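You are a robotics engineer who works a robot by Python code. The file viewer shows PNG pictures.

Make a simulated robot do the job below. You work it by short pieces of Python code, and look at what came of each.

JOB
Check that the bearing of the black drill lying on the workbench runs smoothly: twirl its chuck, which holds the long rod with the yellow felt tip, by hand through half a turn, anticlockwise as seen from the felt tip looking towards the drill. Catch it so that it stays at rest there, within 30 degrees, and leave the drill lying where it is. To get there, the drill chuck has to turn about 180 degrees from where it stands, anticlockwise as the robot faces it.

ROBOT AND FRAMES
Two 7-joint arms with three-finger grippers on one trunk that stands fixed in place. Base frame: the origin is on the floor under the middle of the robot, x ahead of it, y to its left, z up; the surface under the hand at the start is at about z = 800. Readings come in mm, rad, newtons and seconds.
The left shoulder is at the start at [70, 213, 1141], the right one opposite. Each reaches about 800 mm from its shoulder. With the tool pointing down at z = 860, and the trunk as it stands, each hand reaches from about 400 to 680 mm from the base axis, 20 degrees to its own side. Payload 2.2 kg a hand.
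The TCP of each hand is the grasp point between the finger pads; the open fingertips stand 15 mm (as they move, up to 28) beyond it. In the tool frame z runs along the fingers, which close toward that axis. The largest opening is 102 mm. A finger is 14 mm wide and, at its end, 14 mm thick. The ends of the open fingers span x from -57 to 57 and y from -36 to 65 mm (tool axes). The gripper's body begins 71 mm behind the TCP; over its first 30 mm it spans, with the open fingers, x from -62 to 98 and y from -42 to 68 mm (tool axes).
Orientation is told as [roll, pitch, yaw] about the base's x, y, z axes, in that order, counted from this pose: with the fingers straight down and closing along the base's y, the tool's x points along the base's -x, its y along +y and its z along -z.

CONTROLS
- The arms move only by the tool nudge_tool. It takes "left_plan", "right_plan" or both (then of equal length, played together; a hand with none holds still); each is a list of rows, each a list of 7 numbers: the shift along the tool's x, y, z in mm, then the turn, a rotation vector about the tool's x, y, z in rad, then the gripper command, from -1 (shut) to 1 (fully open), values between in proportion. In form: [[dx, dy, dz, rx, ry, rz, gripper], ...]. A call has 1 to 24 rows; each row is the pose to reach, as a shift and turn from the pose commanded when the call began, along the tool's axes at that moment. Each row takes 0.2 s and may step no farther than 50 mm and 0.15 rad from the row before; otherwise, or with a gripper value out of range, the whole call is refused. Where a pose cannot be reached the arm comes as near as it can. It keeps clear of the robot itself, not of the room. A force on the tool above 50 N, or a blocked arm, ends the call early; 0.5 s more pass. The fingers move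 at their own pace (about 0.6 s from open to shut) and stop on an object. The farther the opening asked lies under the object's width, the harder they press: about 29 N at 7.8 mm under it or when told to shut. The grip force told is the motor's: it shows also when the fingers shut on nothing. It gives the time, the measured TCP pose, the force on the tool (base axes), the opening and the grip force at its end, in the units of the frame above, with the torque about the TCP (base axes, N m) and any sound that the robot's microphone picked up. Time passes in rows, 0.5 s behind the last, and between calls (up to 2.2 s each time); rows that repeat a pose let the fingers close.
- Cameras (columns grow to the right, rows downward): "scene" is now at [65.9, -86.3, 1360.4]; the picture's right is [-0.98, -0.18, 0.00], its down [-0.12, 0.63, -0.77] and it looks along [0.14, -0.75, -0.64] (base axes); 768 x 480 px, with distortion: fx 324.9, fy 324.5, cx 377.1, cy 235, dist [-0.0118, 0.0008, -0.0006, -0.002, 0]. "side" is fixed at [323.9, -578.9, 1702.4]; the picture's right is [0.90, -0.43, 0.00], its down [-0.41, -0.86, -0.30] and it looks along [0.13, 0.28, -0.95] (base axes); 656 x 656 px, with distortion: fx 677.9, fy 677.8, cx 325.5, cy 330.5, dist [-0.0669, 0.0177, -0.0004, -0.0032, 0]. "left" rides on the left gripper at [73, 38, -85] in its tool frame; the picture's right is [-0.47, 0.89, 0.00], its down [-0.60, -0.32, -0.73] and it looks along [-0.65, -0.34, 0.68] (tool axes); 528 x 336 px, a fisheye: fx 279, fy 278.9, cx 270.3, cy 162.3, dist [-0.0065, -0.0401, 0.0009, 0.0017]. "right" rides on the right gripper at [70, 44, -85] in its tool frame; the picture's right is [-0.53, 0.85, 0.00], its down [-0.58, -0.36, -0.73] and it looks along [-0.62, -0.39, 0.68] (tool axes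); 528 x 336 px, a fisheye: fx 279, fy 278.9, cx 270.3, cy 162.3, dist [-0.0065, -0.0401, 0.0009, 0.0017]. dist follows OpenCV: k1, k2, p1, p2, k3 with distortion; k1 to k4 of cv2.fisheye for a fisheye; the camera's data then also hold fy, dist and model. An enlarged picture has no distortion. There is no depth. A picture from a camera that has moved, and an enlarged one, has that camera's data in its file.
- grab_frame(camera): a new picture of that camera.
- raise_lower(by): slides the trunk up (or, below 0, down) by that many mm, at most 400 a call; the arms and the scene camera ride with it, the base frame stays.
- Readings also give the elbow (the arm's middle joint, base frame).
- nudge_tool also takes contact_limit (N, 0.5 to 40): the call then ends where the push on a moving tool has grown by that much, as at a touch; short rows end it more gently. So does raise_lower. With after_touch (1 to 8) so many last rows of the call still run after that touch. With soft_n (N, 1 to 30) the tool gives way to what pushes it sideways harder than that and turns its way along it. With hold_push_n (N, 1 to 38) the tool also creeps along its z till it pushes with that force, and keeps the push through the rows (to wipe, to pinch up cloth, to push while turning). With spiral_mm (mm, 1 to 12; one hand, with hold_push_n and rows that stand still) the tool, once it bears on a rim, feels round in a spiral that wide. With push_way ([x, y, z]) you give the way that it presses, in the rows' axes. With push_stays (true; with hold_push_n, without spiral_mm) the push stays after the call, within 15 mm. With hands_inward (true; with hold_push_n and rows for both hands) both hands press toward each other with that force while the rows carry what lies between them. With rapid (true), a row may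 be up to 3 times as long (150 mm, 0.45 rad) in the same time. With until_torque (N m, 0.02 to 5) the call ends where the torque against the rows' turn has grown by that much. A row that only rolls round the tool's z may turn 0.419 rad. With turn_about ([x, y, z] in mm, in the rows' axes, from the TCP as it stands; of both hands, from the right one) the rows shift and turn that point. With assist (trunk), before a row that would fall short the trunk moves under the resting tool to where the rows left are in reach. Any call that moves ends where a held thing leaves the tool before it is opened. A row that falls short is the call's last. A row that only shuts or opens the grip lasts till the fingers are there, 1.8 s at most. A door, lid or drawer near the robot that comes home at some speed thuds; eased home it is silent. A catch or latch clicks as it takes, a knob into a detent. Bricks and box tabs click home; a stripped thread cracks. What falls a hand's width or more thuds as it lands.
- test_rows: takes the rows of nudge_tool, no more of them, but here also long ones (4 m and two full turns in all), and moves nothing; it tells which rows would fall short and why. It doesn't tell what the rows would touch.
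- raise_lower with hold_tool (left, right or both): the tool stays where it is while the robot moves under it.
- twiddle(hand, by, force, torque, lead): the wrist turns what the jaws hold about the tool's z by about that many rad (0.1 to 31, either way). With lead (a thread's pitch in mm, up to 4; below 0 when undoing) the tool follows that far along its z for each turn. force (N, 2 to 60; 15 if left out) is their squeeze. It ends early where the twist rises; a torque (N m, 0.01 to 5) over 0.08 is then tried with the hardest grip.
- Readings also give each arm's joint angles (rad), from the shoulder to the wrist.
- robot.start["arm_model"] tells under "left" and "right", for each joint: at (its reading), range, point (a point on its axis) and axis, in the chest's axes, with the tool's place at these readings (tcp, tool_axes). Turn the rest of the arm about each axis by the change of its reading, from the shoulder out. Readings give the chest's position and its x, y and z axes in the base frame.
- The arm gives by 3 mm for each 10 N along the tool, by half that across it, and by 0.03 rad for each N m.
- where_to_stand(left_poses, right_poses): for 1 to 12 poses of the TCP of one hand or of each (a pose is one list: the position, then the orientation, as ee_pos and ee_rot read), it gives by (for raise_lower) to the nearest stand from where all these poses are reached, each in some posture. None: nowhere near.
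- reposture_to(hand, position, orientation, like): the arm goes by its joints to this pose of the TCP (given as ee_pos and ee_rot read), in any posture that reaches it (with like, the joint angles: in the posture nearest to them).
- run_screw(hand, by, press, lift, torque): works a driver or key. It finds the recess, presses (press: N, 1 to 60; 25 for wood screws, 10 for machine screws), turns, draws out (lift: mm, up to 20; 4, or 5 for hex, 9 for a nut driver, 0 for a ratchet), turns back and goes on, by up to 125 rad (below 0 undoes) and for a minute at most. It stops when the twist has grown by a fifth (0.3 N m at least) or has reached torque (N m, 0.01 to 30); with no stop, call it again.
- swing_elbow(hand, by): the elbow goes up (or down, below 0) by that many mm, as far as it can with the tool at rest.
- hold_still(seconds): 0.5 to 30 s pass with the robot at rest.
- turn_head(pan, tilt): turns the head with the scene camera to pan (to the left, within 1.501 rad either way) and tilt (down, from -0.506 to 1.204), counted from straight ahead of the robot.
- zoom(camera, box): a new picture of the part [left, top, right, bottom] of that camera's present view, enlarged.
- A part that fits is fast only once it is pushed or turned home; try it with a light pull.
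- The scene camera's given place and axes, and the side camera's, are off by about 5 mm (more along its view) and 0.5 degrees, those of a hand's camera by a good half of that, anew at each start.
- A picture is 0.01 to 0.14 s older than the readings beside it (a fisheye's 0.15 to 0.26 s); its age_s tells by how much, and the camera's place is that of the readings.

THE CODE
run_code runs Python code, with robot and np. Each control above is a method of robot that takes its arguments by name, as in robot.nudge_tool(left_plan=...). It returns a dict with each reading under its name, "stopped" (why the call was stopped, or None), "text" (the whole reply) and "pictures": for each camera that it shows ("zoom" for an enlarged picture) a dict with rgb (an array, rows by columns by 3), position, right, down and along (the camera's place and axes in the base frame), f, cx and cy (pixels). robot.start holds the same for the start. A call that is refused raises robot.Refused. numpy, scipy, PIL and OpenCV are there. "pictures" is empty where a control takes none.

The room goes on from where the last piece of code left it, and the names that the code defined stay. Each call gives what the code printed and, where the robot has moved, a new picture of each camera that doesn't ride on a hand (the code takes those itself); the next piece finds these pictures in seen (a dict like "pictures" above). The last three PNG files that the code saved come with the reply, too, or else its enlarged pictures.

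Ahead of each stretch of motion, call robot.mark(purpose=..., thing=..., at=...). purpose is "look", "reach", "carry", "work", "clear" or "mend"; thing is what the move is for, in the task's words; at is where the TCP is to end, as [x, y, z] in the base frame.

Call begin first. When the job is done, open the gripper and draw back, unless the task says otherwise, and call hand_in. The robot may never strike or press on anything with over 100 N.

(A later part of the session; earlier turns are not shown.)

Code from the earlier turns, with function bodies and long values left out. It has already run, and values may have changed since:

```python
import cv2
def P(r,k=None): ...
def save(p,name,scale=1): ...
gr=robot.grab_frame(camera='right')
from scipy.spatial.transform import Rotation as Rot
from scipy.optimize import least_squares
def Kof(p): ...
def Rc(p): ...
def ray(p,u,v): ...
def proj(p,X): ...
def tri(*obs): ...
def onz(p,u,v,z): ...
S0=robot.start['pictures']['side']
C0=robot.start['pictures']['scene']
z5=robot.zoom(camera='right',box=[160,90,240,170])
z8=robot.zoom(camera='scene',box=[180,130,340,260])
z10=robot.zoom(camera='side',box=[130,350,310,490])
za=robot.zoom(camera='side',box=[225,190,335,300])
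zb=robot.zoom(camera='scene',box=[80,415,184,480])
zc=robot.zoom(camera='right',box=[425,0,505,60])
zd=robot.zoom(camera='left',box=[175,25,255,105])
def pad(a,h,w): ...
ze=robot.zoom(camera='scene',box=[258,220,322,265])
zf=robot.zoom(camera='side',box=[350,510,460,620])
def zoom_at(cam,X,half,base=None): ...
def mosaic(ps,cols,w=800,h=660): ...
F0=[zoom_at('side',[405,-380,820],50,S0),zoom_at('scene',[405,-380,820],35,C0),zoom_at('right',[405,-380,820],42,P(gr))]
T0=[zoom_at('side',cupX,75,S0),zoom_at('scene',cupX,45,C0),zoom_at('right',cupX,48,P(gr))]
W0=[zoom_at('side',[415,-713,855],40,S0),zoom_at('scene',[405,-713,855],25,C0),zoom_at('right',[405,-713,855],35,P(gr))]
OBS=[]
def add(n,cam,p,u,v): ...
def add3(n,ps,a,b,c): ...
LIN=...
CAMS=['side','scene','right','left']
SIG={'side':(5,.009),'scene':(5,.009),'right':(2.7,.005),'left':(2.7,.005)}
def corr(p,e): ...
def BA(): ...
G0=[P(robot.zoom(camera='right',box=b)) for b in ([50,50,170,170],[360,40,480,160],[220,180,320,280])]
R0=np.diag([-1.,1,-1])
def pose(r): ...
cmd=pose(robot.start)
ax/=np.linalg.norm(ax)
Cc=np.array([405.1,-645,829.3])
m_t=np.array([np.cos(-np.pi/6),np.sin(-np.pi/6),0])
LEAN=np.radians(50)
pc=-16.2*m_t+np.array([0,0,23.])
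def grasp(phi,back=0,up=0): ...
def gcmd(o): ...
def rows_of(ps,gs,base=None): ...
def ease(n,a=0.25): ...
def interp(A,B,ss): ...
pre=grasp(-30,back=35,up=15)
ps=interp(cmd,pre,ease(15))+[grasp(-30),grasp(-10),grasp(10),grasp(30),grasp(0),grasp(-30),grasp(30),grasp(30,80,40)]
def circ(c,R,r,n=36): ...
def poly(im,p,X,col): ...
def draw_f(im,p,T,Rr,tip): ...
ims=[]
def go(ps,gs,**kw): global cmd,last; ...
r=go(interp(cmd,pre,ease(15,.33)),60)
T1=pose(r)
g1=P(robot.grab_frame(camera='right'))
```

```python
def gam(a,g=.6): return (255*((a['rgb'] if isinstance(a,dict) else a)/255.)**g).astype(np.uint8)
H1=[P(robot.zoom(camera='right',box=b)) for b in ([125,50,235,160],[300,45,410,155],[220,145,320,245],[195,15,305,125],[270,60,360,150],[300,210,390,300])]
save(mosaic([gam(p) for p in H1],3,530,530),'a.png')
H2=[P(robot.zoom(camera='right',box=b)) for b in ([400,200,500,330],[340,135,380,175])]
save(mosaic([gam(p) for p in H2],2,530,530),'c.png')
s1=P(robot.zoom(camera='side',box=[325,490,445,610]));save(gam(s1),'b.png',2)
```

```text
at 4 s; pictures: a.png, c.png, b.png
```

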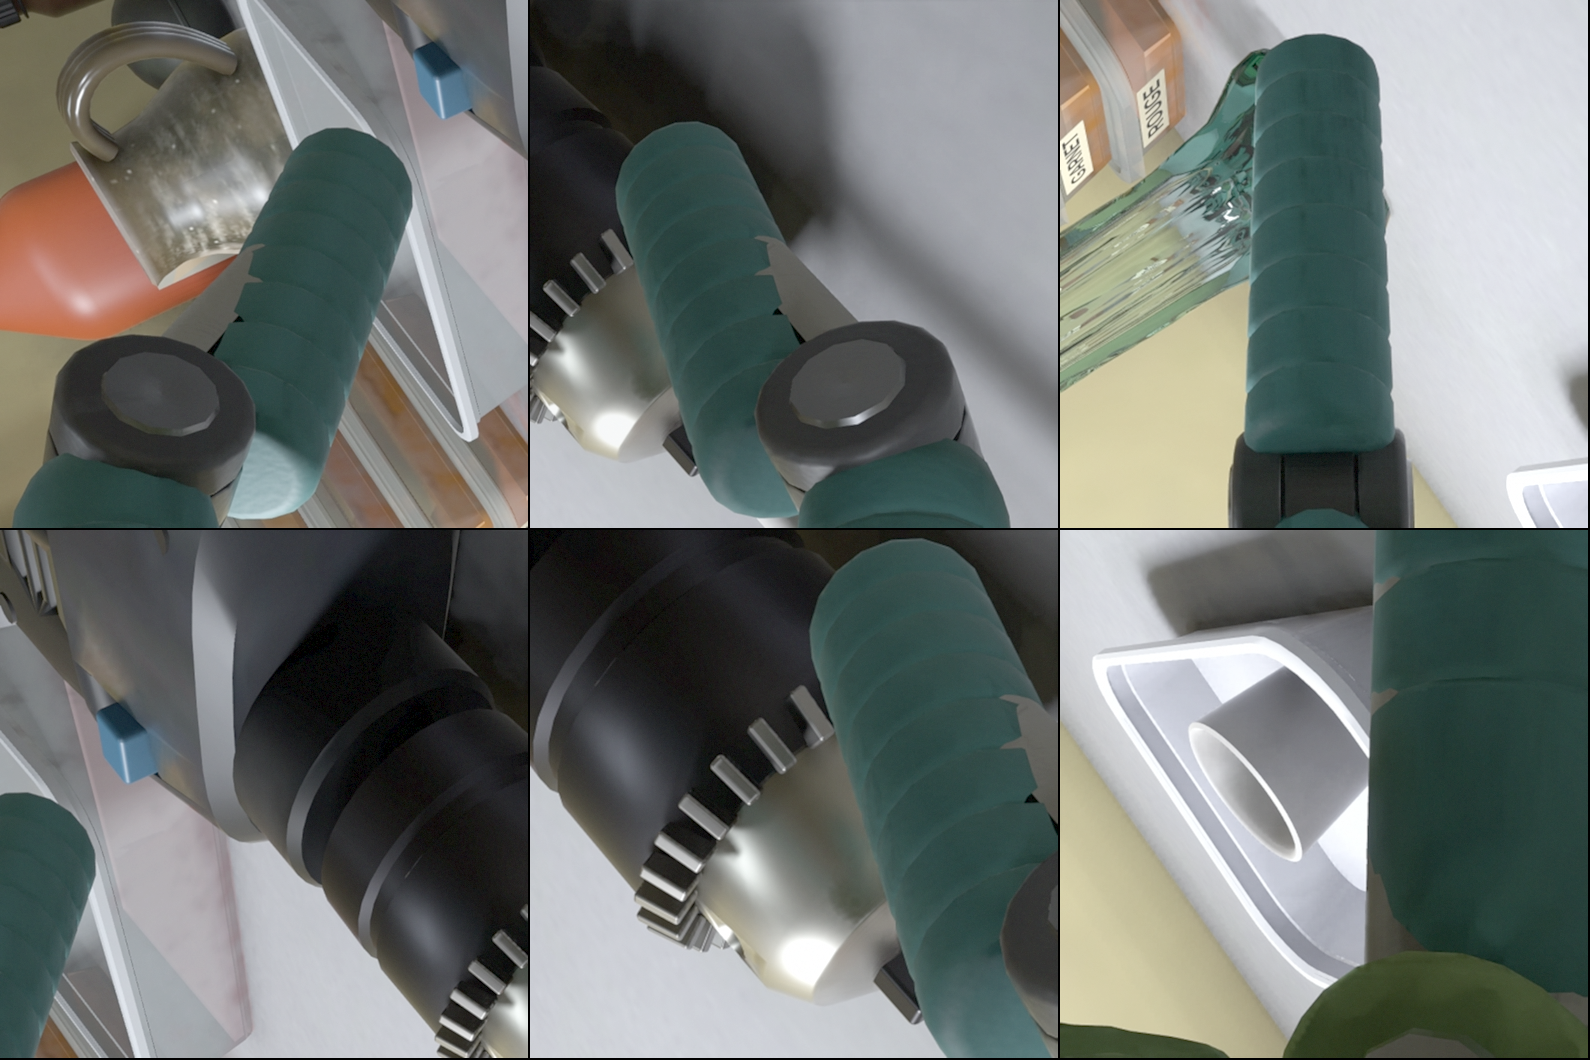

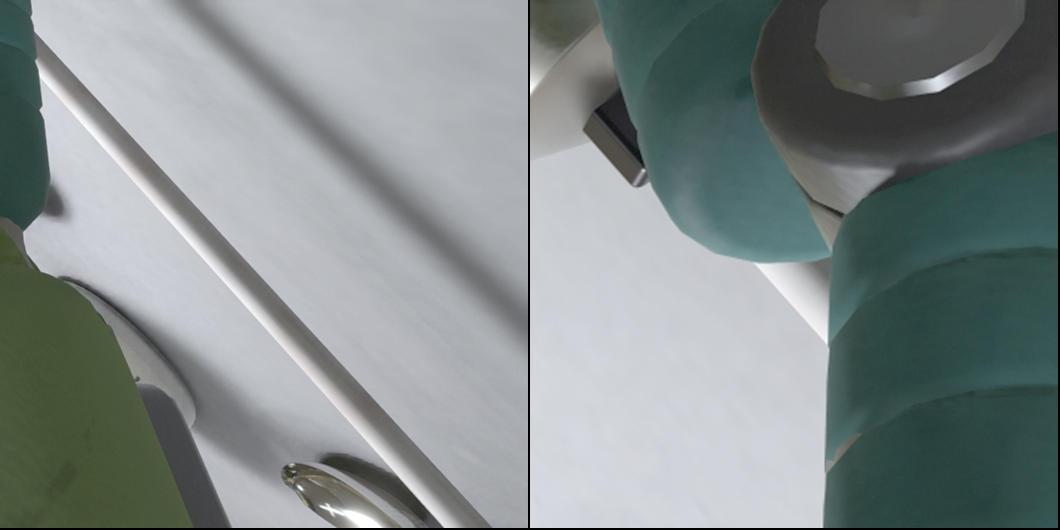

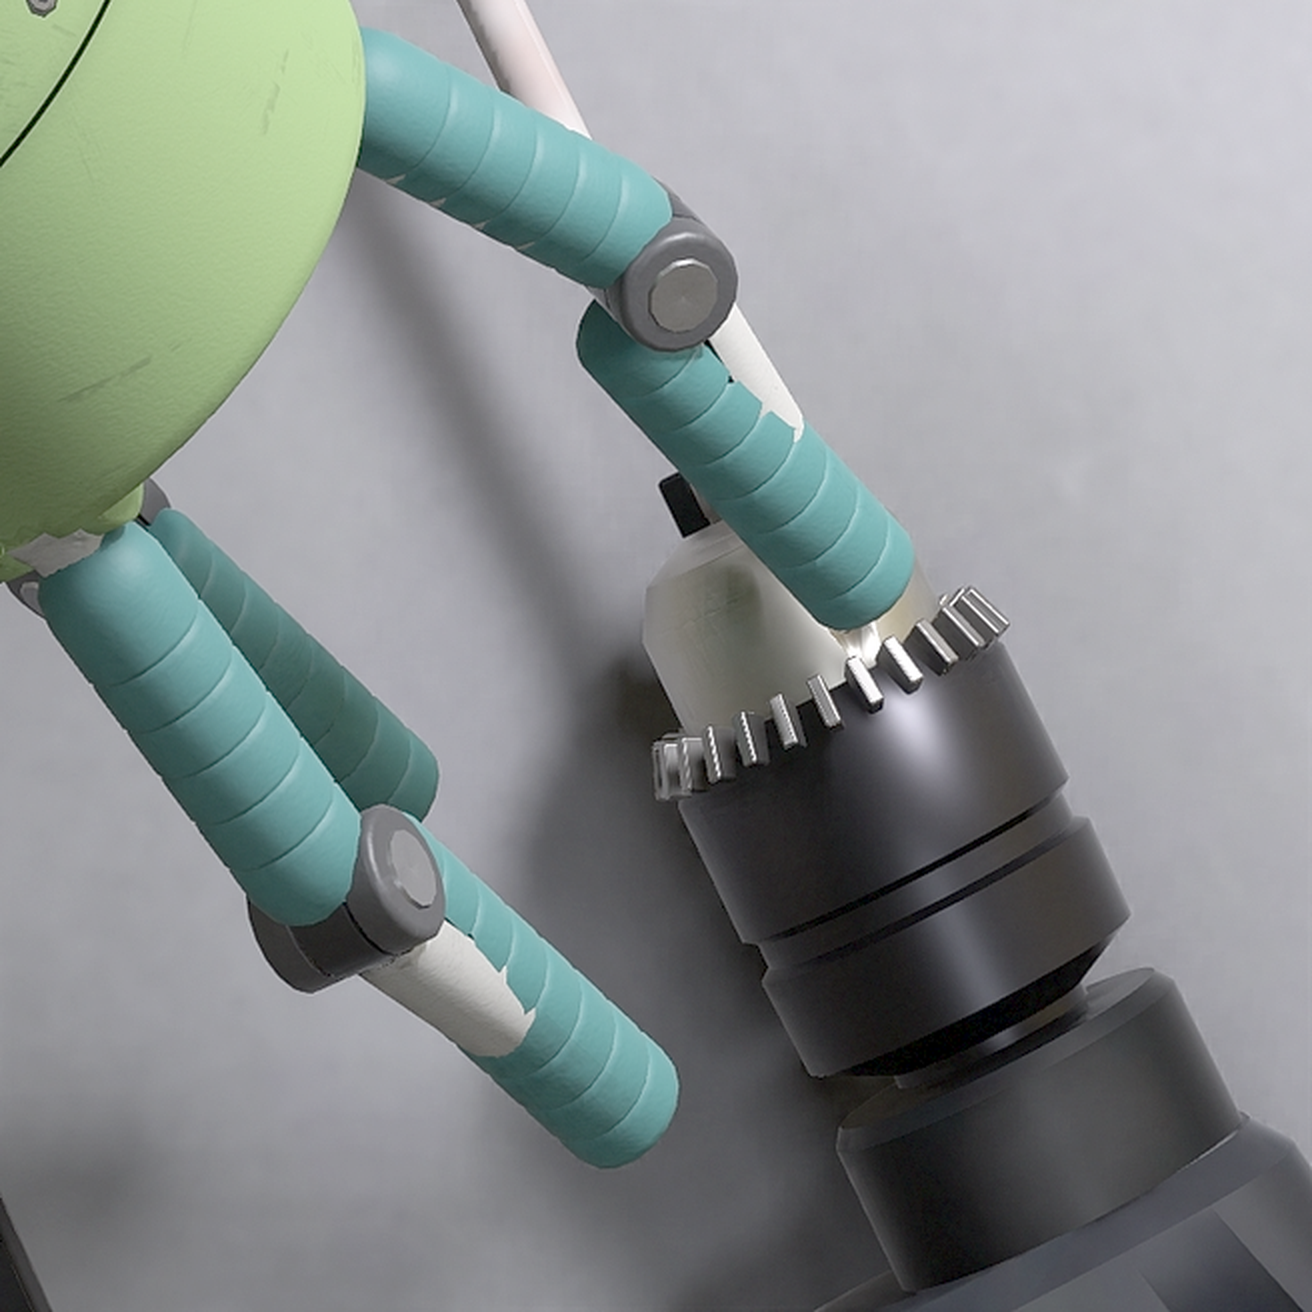

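```python
T0p=pose(robot.start);TT=[T0p,T1]
def st(p): return 1 if any(p is q for q in H1+H2+[s1]) else 0
add('cup','right',H1[5],1245.5-1060,792-530)
add('sw','right',H1[3],112,747-530)
add('jaw','right',H2[1],636-530,180)
LIN+= [('right',H2[0],474,527),('right',H2[0],52,68)]
CAP=[(0,'right',G0[0],200,362,-30,1),(0,'right',G0[1],321,357,90,-1),(0,'scene',P(z8),490/1.5,515/1.5,90,-1),(0,'scene',P(z8),872/1.5,320/1.5,-30,1),
 (0,'side',P(z10),210/1.5,765/1.5,-30,-1),(0,'side',P(z10),823/1.5,477/1.5,210,1),(1,'right',H1[0],160,391,-30,1),(1,'right',H1[1],316,378,90,-1),(1,'side',s1,683/2,296/2,210,1),(1,'side',s1,412/2,868/2,-30,-1)]
SIL=[]
def sil(k,c,p,a,pts,dx=0,sc=1):
    for u,v in pts: SIL.append((k,c,p,(u-dx)/sc,v/sc,a))
sil(1,'right',H1[0],-30,[(272,192),(392,280),(350,395),(335,128),(385,143)])
sil(1,'right',H1[1],90,[(632,260),(670,385),(762,205),(680,122),(640,138)],530)
sil(1,'right',H1[2],210,[(1254,130),(1247,350),(1382,130),(1391,350),(1317,34)],1060)
sil(1,'side',s1,210,[(630,422),(770,570),(860,483),(865,627),(900,603)],0,2)
sil(1,'side',s1,-30,[(520,1108),(600,985),(490,887),(625,1164),(668,1128)],0,2)
sil(1,'side',s1,90,[(250,580),(390,706),(438,785)],0,2)
sil(0,'right',G0[0],-30,[(355,225),(450,292),(390,385),(430,174),(468,192)])
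sil(0,'right',G0[1],90,[(595,285),(650,375),(685,215),(625,171),(585,188)],530)
sil(0,'right',G0[2],210,[(1268,150),(1263,360),(1384,150),(1392,360),(1325,46)],1060)
SLV=[('right',H1[4],60,298),('right',H1[4],100,348),('right',H1[3],345,395),('right',H1[3],410,475),('side',P(zf),487/2,720/2),('side',P(zf),838/2,552/2),('right',P(z5),220,234),('right',P(z5),300,365.5),('scene',P(ze),345/1.5,305/1.5),('scene',P(ze),583/1.5,450/1.5)]
def BA2():
    names=sorted(set(o[0] for o in OBS if o[0]!='tub'));ob=[o for o in OBS if o[0]!='tub']
    X0=[tri(*[o[2:] for o in ob if o[0]==n])[0] for n in names]
    def pk(c,p,u,v): return (CAMS.index(c),st(p),p['position'],Rc(p),Rc(p)@ray(p,u,v)[1],p['f'])
    a1=[(names.index(n),pk(c,p,u,v)) for n,c,p,u,v in ob];a2=[pk(*l) for l in LIN];a3=[pk(*l) for l in SLV]
    a4=[(k,pk(c,p,u,v),np.radians(a),sg) for k,c,p,u,v,a,sg in CAP];a5=[(k,pk(c,p,u,v),np.radians(a)) for k,c,p,u,v,a in SIL]
    tt=np.linspace(-40,40,401)
    def res(x):
        E=x[:24].reshape(4,6);L=x[24:28];PE=x[28:40].reshape(2,6);FR=x[40:42];FZ=x[42:44];dr,dz,w,rs,rp=x[44:49];X=x[49:].reshape(-1,3);r=[]
        Rs=[Rot.from_rotvec(e[3:]).as_matrix() for e in E];RP=[Rot.from_rotvec(e[3:]).as_matrix() for e in PE]
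        for i,c in enumerate(CAMS): r+=list(E[i,:3]/SIG[c][0]/np.array([.7,.7,1.3]))+list(E[i,3:]/SIG[c][1]/.7)
        for e in PE: r+=list(e[:3]/.4)+list(e[3:]/.002)
        r+=[(rp-7)/.2,(FZ[0]-15)/1.]
        def ry(q):
            c,k,o,R,d,f=q;o=o+R.T@E[c,:3];d=R.T@Rs[c]@d
            if c==2: o=TT[k][0]+PE[k,:3]+RP[k]@(o-TT[k][0]);d=RP[k]@d
            return o,d,f
        def tool(k,o,d):
            R=RP[k]@TT[k][1];return R.T@(o-TT[k][0]-PE[k,:3]),R.T@d
        for i,q in a1:
            o,d,f=ry(q);v=X[i]-o;r+=list(np.cross(v/np.linalg.norm(v),d)*f/2)
        A=np.array([L[0],-645,L[1]]);B=np.array([L[2],-400,L[3]])
        for lst,rad in ((a2,0),(a3,rs)):
            for q in lst:
                o,d,f=ry(q);n=np.cross(B-A,d);n/=np.linalg.norm(n);e=n@(A-o)
                r.append(((abs(e)-rad) if rad else e)/.35)
        for k,q,a,sg in a4:
            o,d,f=ry(q);o,d=tool(k,o,d);c=np.array([np.cos(a),np.sin(a),0])*(FR[k]+dr)+sg*w*np.array([-np.sin(a),np.cos(a),0])+[0,0,FZ[k]-dz]
            r+=list(np.cross(c-o,d)/.3)
        for k,q,a in a5:
            o,d,f=ry(q);o,d=tool(k,o,d);c=np.array([np.cos(a)*FR[k],np.sin(a)*FR[k],FZ[k]])
            t0=(c-[0,0,15]-o)@d;Q=o+np.outer(t0+tt,d)-c;rr=2.
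            u=np.hypot(Q[:,0],Q[:,1])-(rp-rr);v=Q[:,2]+rr
            sd=np.hypot(np.maximum(u,0),np.maximum(v,0))+np.minimum(np.maximum(u,v),0)-rr
            r.append(sd.min()/.3)
        return np.array(r)
    s=least_squares(res,np.r_[np.zeros(24),405,829,406,828,np.zeros(12),58,37,15,26,8,42,9,21,7,np.ravel(X0)],x_scale='jac',loss='soft_l1')
    sd=np.sqrt(np.diag(np.linalg.inv(s.jac.T@s.jac)))
    print('cost',s.cost,len(s.fun));print(s.x[:24].reshape(4,6));print('axis',s.x[24:28],sd[24:28]);print('pose err',s.x[28:40]);print('finger',s.x[40:49],sd[40:49])
    for n,X in zip(names,s.x[49:].reshape(-1,3)):print(n,X)
    print(np.round(s.fun[-110:],1))
    return s
s=BA2();EC=dict(zip(CAMS,s.x[:24].reshape(4,6)))
```

```text
cost 77.56906797004392 261
[[ 3.515 -2.416 -0.959 -0.     0.002  0.001]
 [-3.134  5.334  9.967  0.017 -0.001 -0.004]
 [ 0.342  2.153  1.388 -0.002  0.007  0.003]
 [ 0.744 -0.5   -0.871  0.001  0.001  0.   ]]
axis [409.593 827.796 410.092 826.221] [0.601 0.861 0.74  1.327]
pose err [ 0.036 -0.071  0.051 -0.001 -0.001  0.001 -0.101  0.01  -0.011  0.004 -0.    -0.001]
finger [58.54  37.172 14.675 25.495  7.05  50.156  8.344 20.677  6.81 ] [0.337 0.19  0.827 0.865 0.223 0.445 0.364 0.177 0.121]
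D1 [ 415.996 -180.364  800.484]
D2 [ 437.064 -188.536  800.446]
D3 [ 473.358 -180.526  800.669]
D4 [ 429.285 -152.358  800.43 ]
D5 [ 433.513 -136.596  800.446]
cup [ 572.255 -529.406  834.981]
hair [ 397.776 -352.825  823.042]
jaw [ 409.332 -600.019  835.252]
lab [ 411.009 -753.723  855.572]
neck [ 451.657 -371.985  811.619]
screw [ 423.838 -761.106  855.95 ]
sw [ 419.797 -714.213  858.841]
[-0.1  1.9  1.8 -0.1  0.1  0.1  0.3 -0.1  0.2 -0.6 -0.4 -0.6 -0.5  0.3 -0.2 -1.1 -0.1  1.7  2.1  0.2  0.3 -0.6 -0.4  1.4  0.  -0.9 -0.1 -1.5 -0.8
  0.4  1.3 -0.1 -0.3 -0.3 -0.   0.3  1.4  1.6  0.7  1.2  1.2  0.6  1.2 -0.3 -0.1 -0.3  0.6  0.1  0.5  0.8 -0.5 -0.  -1.   0.4 -0.1 -1.2 -0.8 -1.2
 -1.6 -0.3 -1.5 -0.2  0.1 -0.3  0.2  0.1 -0.  -1.7  3.3  0.8 -0.8  1.4 -1.4 -3.   1.4 -0.4 -0.6 -1.9 -2.2  3.2  2.9 -0.7 -0.9  0.2 -0.5  0.4  0.8
  1.6  1.8 -0.4 -0.4  0.2 -2.1  0.8 -0.1  3.4 -2.3 -4.4 -0.7 -1.4  2.3  0.6 -2.8  0.1  3.3  2.9  2.8 -1.7 -2.1  0.4]
at 4 s; pictures: none, as the robot has not moved
```

```python
import inspect
def BA3():
    names=sorted(set(o[0] for o in OBS if o[0]!='tub'));ob=[o for o in OBS if o[0]!='tub']
    X0=[tri(*[o[2:] for o in ob if o[0]==n])[0] for n in names]
    def pk(c,p,u,v): return (CAMS.index(c),st(p),p['position'],Rc(p),Rc(p)@ray(p,u,v)[1],p['f'])
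    a1=[(names.index(n),pk(c,p,u,v)) for n,c,p,u,v in ob];a2=[pk(*l) for l in LIN];a3=[pk(*l) for l in SLV]
    a4=[(k,pk(c,p,u,v),np.radians(a),sg) for k,c,p,u,v,a,sg in CAP];a5=[(k,pk(c,p,u,v),np.radians(a)) for k,c,p,u,v,a in SIL]
    tt=np.linspace(-40,40,401)
    def res(x):
        E=x[:24].reshape(4,6);L=x[24:28];PE=x[28:40].reshape(2,6);FR=x[40:42];FZ=x[42:44];dr,dz,w,rs,rp,tilt,tap,ell=x[44:52];X=x[52:].reshape(-1,3);r=[]
        Rs=[Rot.from_rotvec(e[3:]).as_matrix() for e in E];RP=[Rot.from_rotvec(e[3:]).as_matrix() for e in PE]
        for i,c in enumerate(CAMS): r+=list(E[i,:3]/SIG[c][0]/np.array([.7,.7,1.3]))+list(E[i,3:]/SIG[c][1]/.7)
        for e in PE: r+=list(e[:3]/.4)+list(e[3:]/.002)
        r+=[(rp-7)/.3,(FZ[0]-15)/1.]
        def ry(q):
            c,k,o,R,d,f=q;o=o+R.T@E[c,:3];d=R.T@Rs[c]@d
            if c==2: o=TT[k][0]+PE[k,:3]+RP[k]@(o-TT[k][0]);d=RP[k]@d
            return o,d,f
        def tool(k,o,d):
            R=RP[k]@TT[k][1];return R.T@(o-TT[k][0]-PE[k,:3]),R.T@d
        for i,q in a1:
            o,d,f=ry(q);v=X[i]-o;r+=list(np.cross(v/np.linalg.norm(v),d)*f/2)
        A=np.array([L[0],-645,L[1]]);B=np.array([L[2],-400,L[3]])
        for lst,rad in ((a2,0),(a3,rs)):
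            for q in lst:
                o,d,f=ry(q);n=np.cross(B-A,d);n/=np.linalg.norm(n);e=n@(A-o)
                r.append(((abs(e)-rad) if rad else e)/.35)
        for k,q,a,sg in a4:
            o,d,f=ry(q);o,d=tool(k,o,d);c=np.array([np.cos(a),np.sin(a),0])*(FR[k]+dr)+sg*w*np.array([-np.sin(a),np.cos(a),0])+[0,0,FZ[k]-dz]
            r+=list(np.cross(c-o,d)/.3)
        for k,q,a in a5:
            o,d,f=ry(q);o,d=tool(k,o,d);c=np.array([np.cos(a)*FR[k],np.sin(a)*FR[k],FZ[k]])
            t0=(c-[0,0,15]-o)@d;Q=(o+np.outer(t0+tt,d)-c)@Rot.from_euler('z',a).as_matrix();rr=2.
            u=np.hypot((Q[:,0]+tilt*Q[:,2])*ell,Q[:,1])-(rp-rr-tap*Q[:,2]);v=Q[:,2]+rr
            sd=np.hypot(np.maximum(u,0),np.maximum(v,0))+np.minimum(np.maximum(u,v),0)-rr
            r.append(sd.min()/.3)
        return np.array(r)
    s=least_squares(res,np.r_[np.zeros(24),405,829,406,828,np.zeros(12),58,37,15,26,8,42,9,21,7,0,0,1,np.ravel(X0)],x_scale='jac',loss='soft_l1')
    sd=np.sqrt(np.diag(np.linalg.inv(s.jac.T@s.jac)))
    print('cost',s.cost,len(s.fun));print(s.x[:24].reshape(4,6));print('axis',s.x[24:28],sd[24:28]);print('pose err',s.x[28:40]);print('finger',s.x[40:52],sd[40:52])
    for n,X in zip(names,s.x[52:].reshape(-1,3)):print(n,X)
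    print(np.round(s.fun[-100:],1))
    return s
s=BA3();EC=dict(zip(CAMS,s.x[:24].reshape(4,6)))
L=s.x[24:28];Cc=np.array([L[0],-645,L[1]]);ax=np.array([L[2]-L[0],245,L[3]-L[1]]);ax/=np.linalg.norm(ax)
def draw_chuck(im,p,C=None):
    C=Cc if C is None else C
    Rr=np.array([[1,0,0],[0,0,1],[0,1,0.]]).T
    for y,r_ in ((-607.5,11.5),(-625,22.5),(-631,22.5),(-649,21),(-664,21),(-672,21.5),(-689,21.5)): poly(im,p,circ(C+ax*(y+645),Rr,r_,60),(255,60,60))
ims=[]
for c,p in (('right',H1[3]),('right',H1[4]),('right',P(z5)),('side',s1),('scene',P(ze))):
    im=gam(p);draw_chuck(im,corr(p,EC[c]));ims.append(im)
save(mosaic(ims,3,770,660),'a.png')
```

```text
cost 74.59359456040424 261
[[ 3.132 -2.159 -0.733  0.     0.002  0.001]
 [-3.139  5.393  9.948  0.017 -0.001 -0.004]
 [ 0.399  2.063  1.464 -0.002  0.006  0.003]
 [ 0.887 -0.464 -0.677  0.001  0.001  0.   ]]
axis [409.65  827.649 410.279 825.981] [0.625 0.879 0.755 1.357]
pose err [ 0.068 -0.071  0.051 -0.001 -0.001  0.001 -0.14   0.008 -0.009  0.004 -0.    -0.   ]
finger [58.227 36.856 14.587 25.427  7.372 50.04   8.394 20.679  6.942  0.026  0.001  0.996] [0.369 0.243 0.853 0.903 0.273 0.481 0.368 0.177 0.216 0.016 0.014 0.038]
D1 [ 416.321 -180.384  800.134]
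D2 [ 437.397 -188.563  800.101]
D3 [ 473.714 -180.556  800.322]
D4 [ 429.629 -152.369  800.065]
D5 [ 433.866 -136.6    800.067]
cup [ 572.361 -529.496  834.858]
hair [ 397.985 -352.886  822.788]
jaw [ 409.402 -600.111  835.099]
lab [ 410.985 -753.754  855.488]
neck [ 451.872 -372.06   811.378]
screw [ 423.811 -761.141  855.874]
sw [ 419.792 -714.266  858.732]
[-0.4 -0.6 -0.5  0.3 -0.2 -1.  -0.1  1.7  2.1  0.2  0.3 -0.6 -0.4  1.4  0.  -0.9 -0.1 -1.5 -0.8  0.4  1.3 -0.2 -0.3 -0.2 -0.   0.3  1.4  1.4  0.7
  1.1  1.3  0.7  1.2 -0.3 -0.1 -0.4  0.6  0.1  0.6  0.7 -0.5 -0.  -1.   0.5 -0.1 -1.4 -0.8 -1.3 -1.7 -0.3 -1.6 -0.1  0.1 -0.2  0.   0.  -0.  -2.1
  3.1  2.1 -0.5  1.1 -2.  -1.8  0.8 -0.1 -0.9 -2.4 -2.6  2.7  2.4 -1.3  0.5 -0.6 -0.7  0.   1.1  1.   1.4  0.2  0.1  0.5 -1.5  0.5 -0.7  2.6 -2.5
 -2.9 -0.4 -1.6  1.6  1.7 -3.1  0.3  2.8  2.4  2.3 -2.2 -2.5  0.1]
at 4 s; pictures: none, as the robot has not moved
```

View /workdir/runs/start0/a.png

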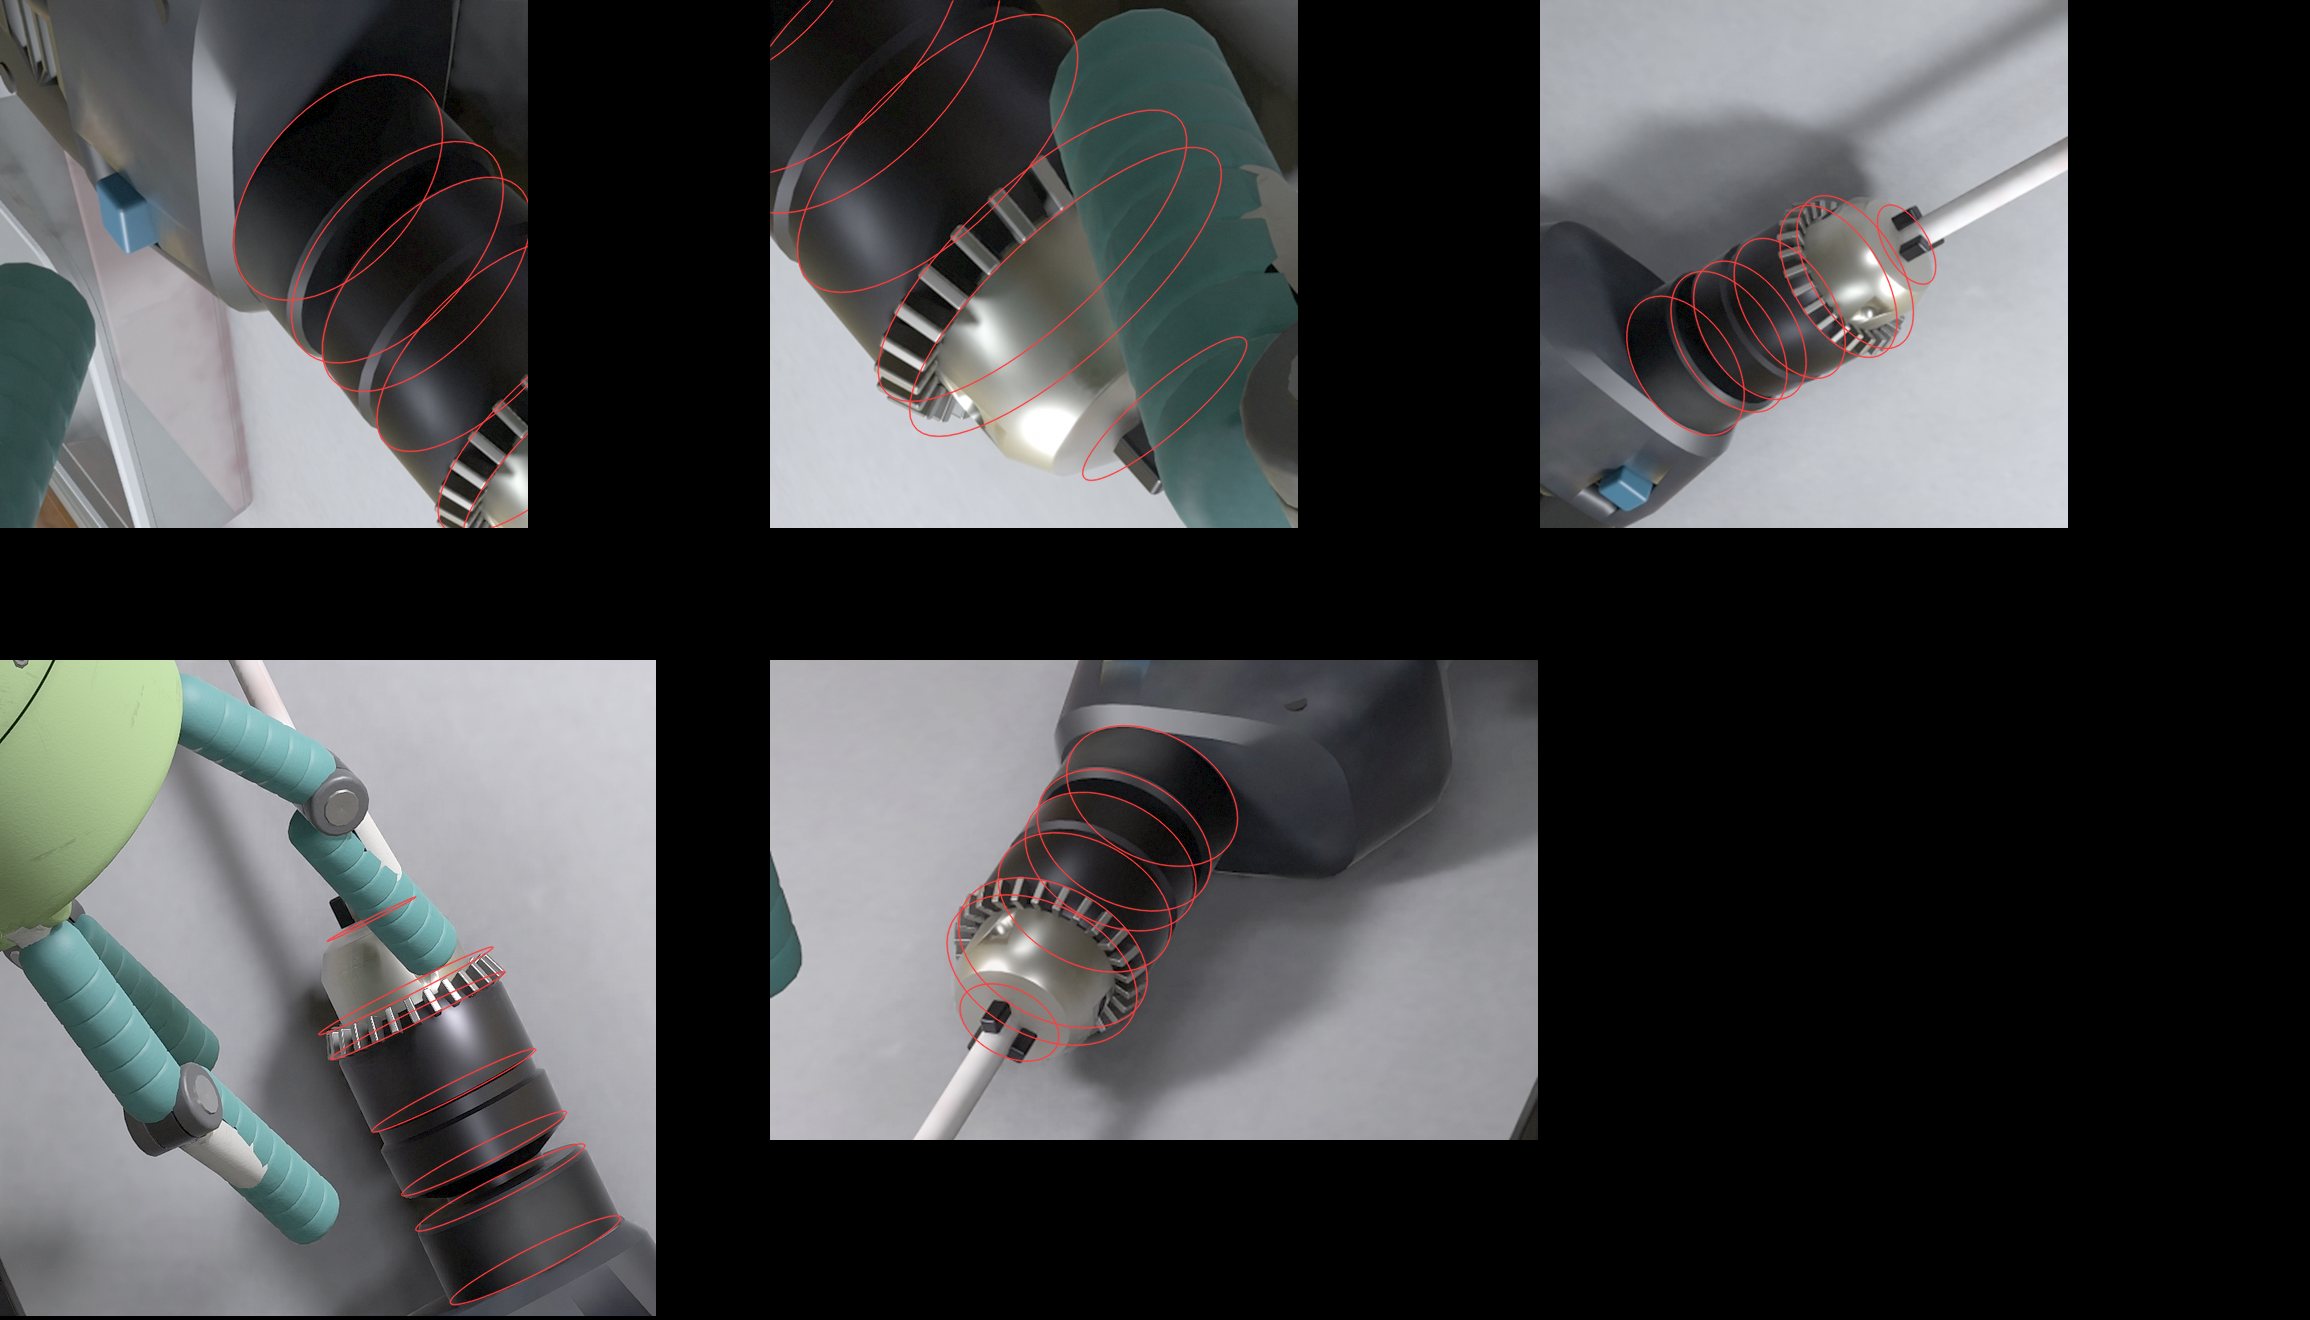

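```python
off=np.array([0.8,-0.4,0.0])
def G(phi,back=0,up=0):
    p,R=grasp(phi,back,up);return p+off,R
robot.mark(purpose='reach',thing='drill chuck',at=[float(v) for v in G(-30)[0]])
d0=cmd[0]-G(-30,35,15)[0]
ps=[]
for s_ in ease(10,.2):
    p,R=G(-30,35*(1-s_),15*(1-s_));ps.append((p+d0*max(0,1-s_/0.5),R))
r=go(ps,60,contact_limit=4)
def look(tag):
    T=pose(last);g=P(robot.grab_frame(camera='right'))
    a=P(robot.zoom(camera='right',box=[170,40,370,240]));b=P(robot.zoom(camera='side',box=[340,500,470,630]));c=P(robot.zoom(camera='side',box=[270,325,380,435]))
    ia,ib=gam(a),gam(b)
    save(mosaic([ia,ib,c],3,660,660),tag+'.png');return dict(T=T,h=a,s=b,f=c,g=g)
K0=look('k0')
T=K0['T'];print('pinch centre',T[0]+T[1]@pc,'vs',Cc)
ims=[]
for c,p in (('right',K0['h']),('side',K0['s'])):
    im=gam(p);q=corr(p,EC[c]);draw_chuck(im,q);draw_f(im,q,T,37,25.5);ims.append(im)
save(mosaic(ims,2,660,660),'k0o.png',1.4)
```

```text
stopped None t 6.3 pos [ 397.7 -638.2  850.2] err [ 0.829 -0.201 -0.95 ] rot err [-0.004  0.004 -0.002]
 F [0.8, -0.1, -0.2] M [0.0, 0.0, 0.01] open 58.1 grip 0.0 q [-0.337, 1.442, -0.143, 1.794, 0.258, -1.239, -0.098] elbow [83.0, -510.3, 1092.0]
pinch centre [ 411.178 -645.735  826.684] vs [ 409.65  -645.     827.649]
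at 6 s; pictures: scene, side, k0.png, k0o.png
```

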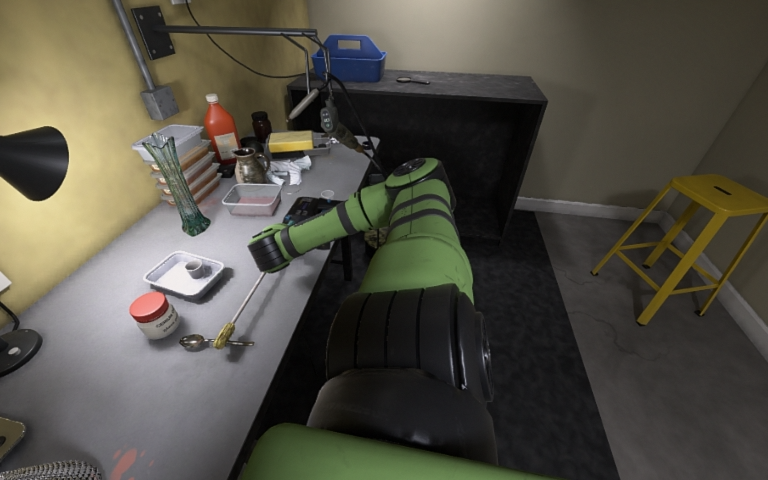

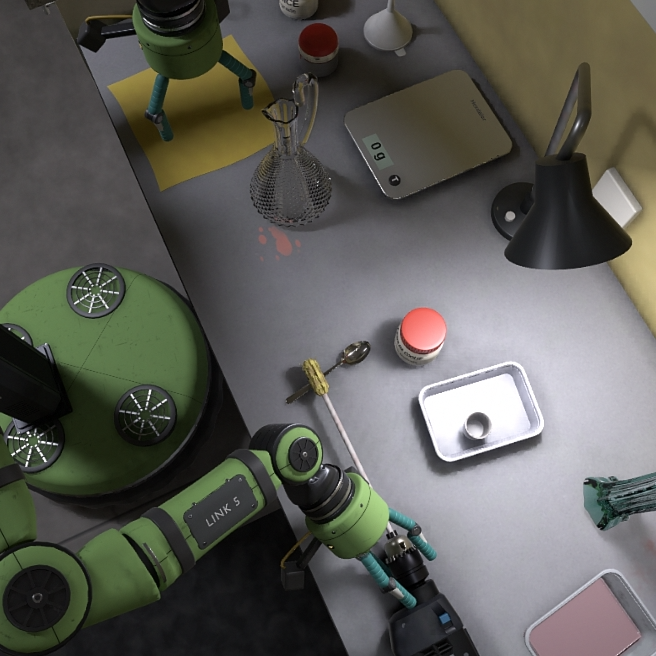

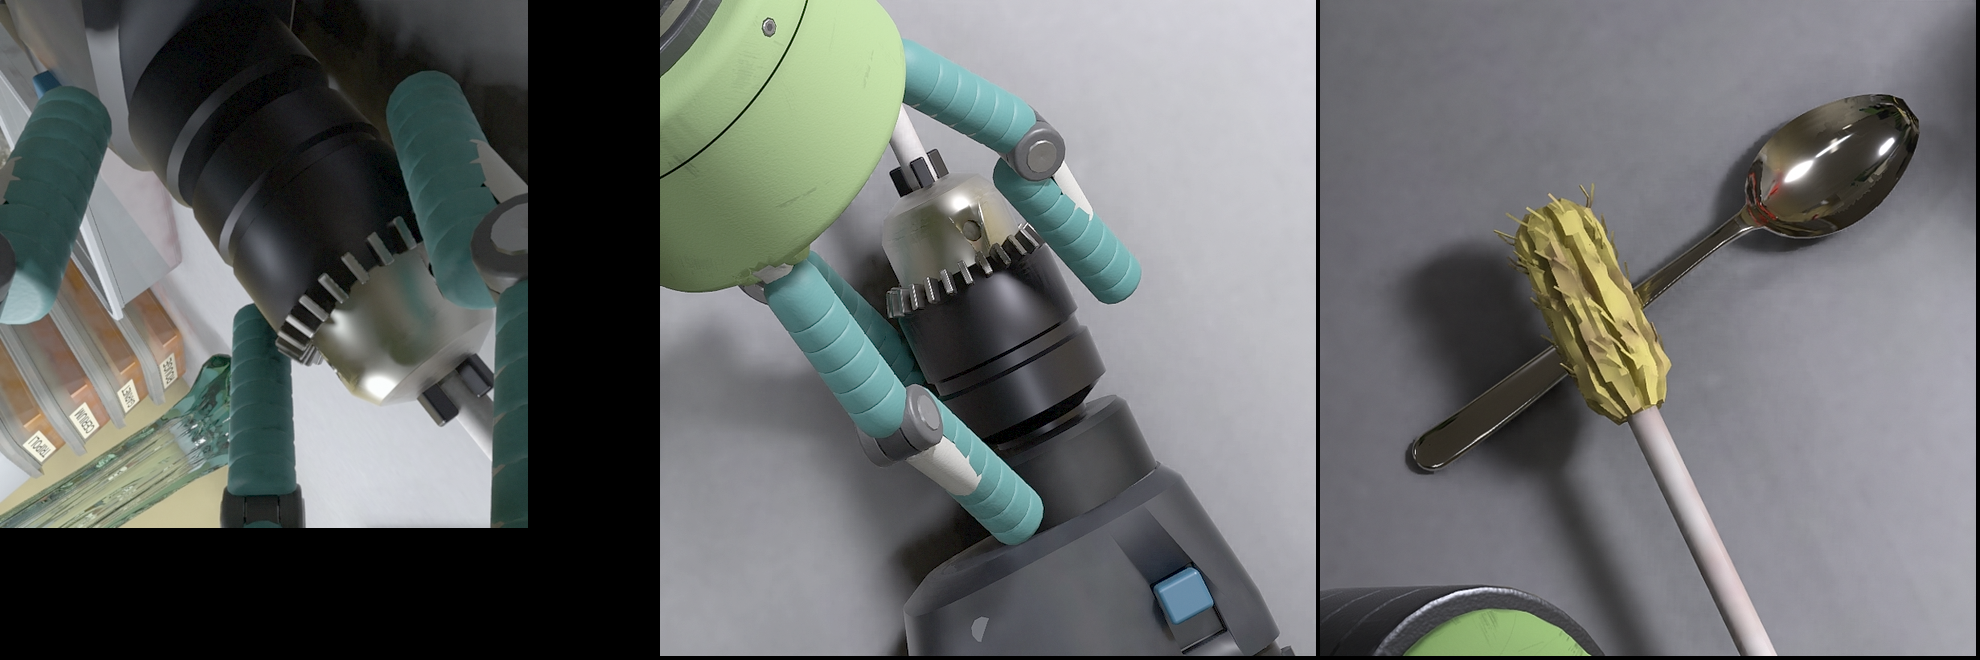

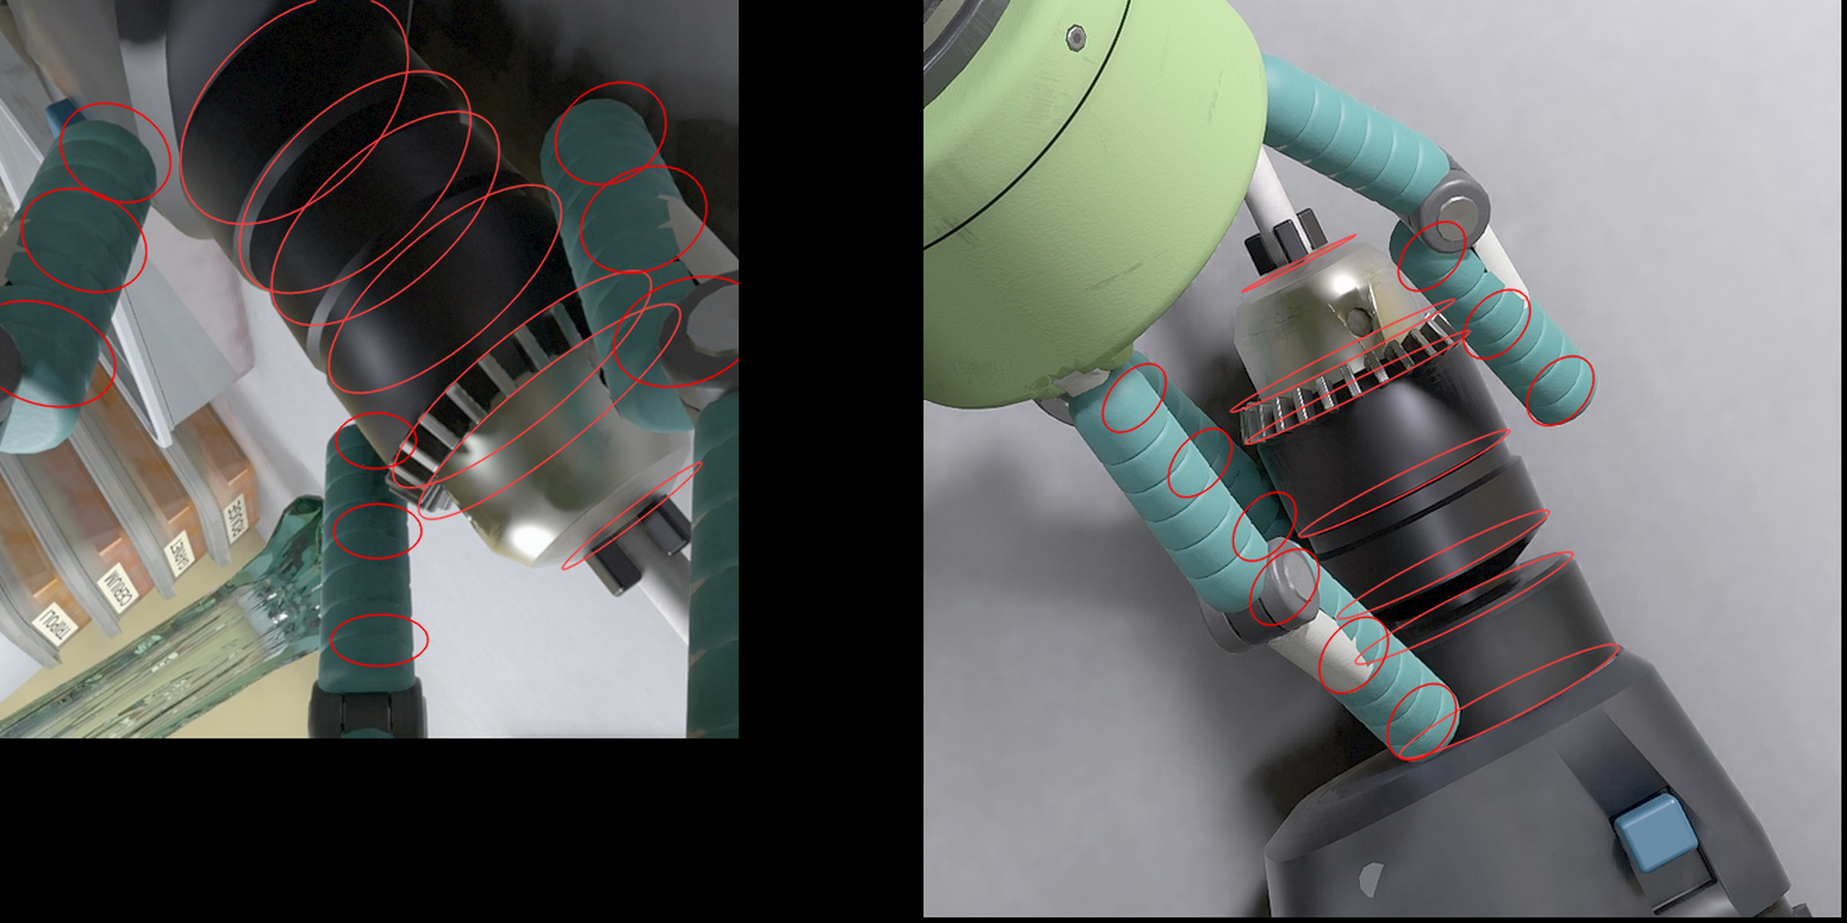

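```python
def rel(T,p): return T[1].T@(p['position']-T[0]),Rot.from_matrix(T[1].T@Rc(p).T).as_rotvec()
for T,p in ((T0p,robot.start['pictures']['right']),(T0p,P(gr)),(T0p,G0[0]),(T1,g1),(T1,H1[0]),(T1,H2[1]),(K0['T'],K0['g']),(K0['T'],K0['h']),(K0['T'],P(robot.grab_frame(camera='right')))):
    print(*rel(T,p),p['position'])
print(last['pictures'].keys())
g=robot.grab_frame(camera='right');print(g['text'])
for p in (H1[0],H1[1],H1[2],K0['h']):print(p['f'],p['cx'],p['cy'])
```

```text
[ 69.388  44.061 -85.7  ] [-0.477 -0.866  1.992] [ 217.3 -381.8 1171. ]
[ 69.388  44.061 -85.7  ] [-0.477 -0.866  1.992] [ 217.3 -381.8 1171. ]
[ 69.388  44.061 -85.7  ] [-0.477 -0.866  1.992] [ 217.3 -381.8 1171. ]
[ 68.222  45.212 -85.372] [-0.478 -0.868  1.993] [ 267.4 -567.7  921.5]
[ 68.222  45.212 -85.372] [-0.478 -0.868  1.993] [ 267.4 -567.7  921.5]
[ 68.222  45.212 -85.372] [-0.478 -0.868  1.993] [ 267.4 -567.7  921.5]
[ 68.22   41.841 -83.97 ] [-0.481 -0.867  1.992] [ 295.5 -597.5  887. ]
[ 68.22   41.841 -83.97 ] [-0.481 -0.867  1.992] [ 295.5 -597.5  887. ]
[ 68.22   41.841 -83.97 ] [-0.481 -0.867  1.992] [ 295.5 -597.5  887. ]
dict_keys([])
taken
1069.4 663.8 524.9
1081.1 -115.6 548.4
1412.4 265.5 89.6
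651.1 264.8 327.6
at 6 s; pictures: none, as the robot has not moved
```

```python
mp,mr=rel(T0p,P(gr));mR=Rot.from_rotvec(mr).as_matrix()
def tie(p,T):
    p['position']=T[0]+T[1]@mp;p['right'],p['down'],p['along']=(T[1]@mR).T;return p
for p in H1+H2: tie(p,T1)
T2=K0['T']
H3=[tie(P(robot.zoom(camera='right',box=b)),T2) for b in ([180,40,300,160],[255,120,365,230],[265,30,375,140],[400,230,500,330])]
save(mosaic([gam(p,.5) for p in H3],2,530,530),'h3.png',1.5)
s2=P(robot.zoom(camera='side',box=[345,505,455,615]));save(gam(s2),'s2.png',2)
```

```text
at 6 s; pictures: h3.png, s2.png
```

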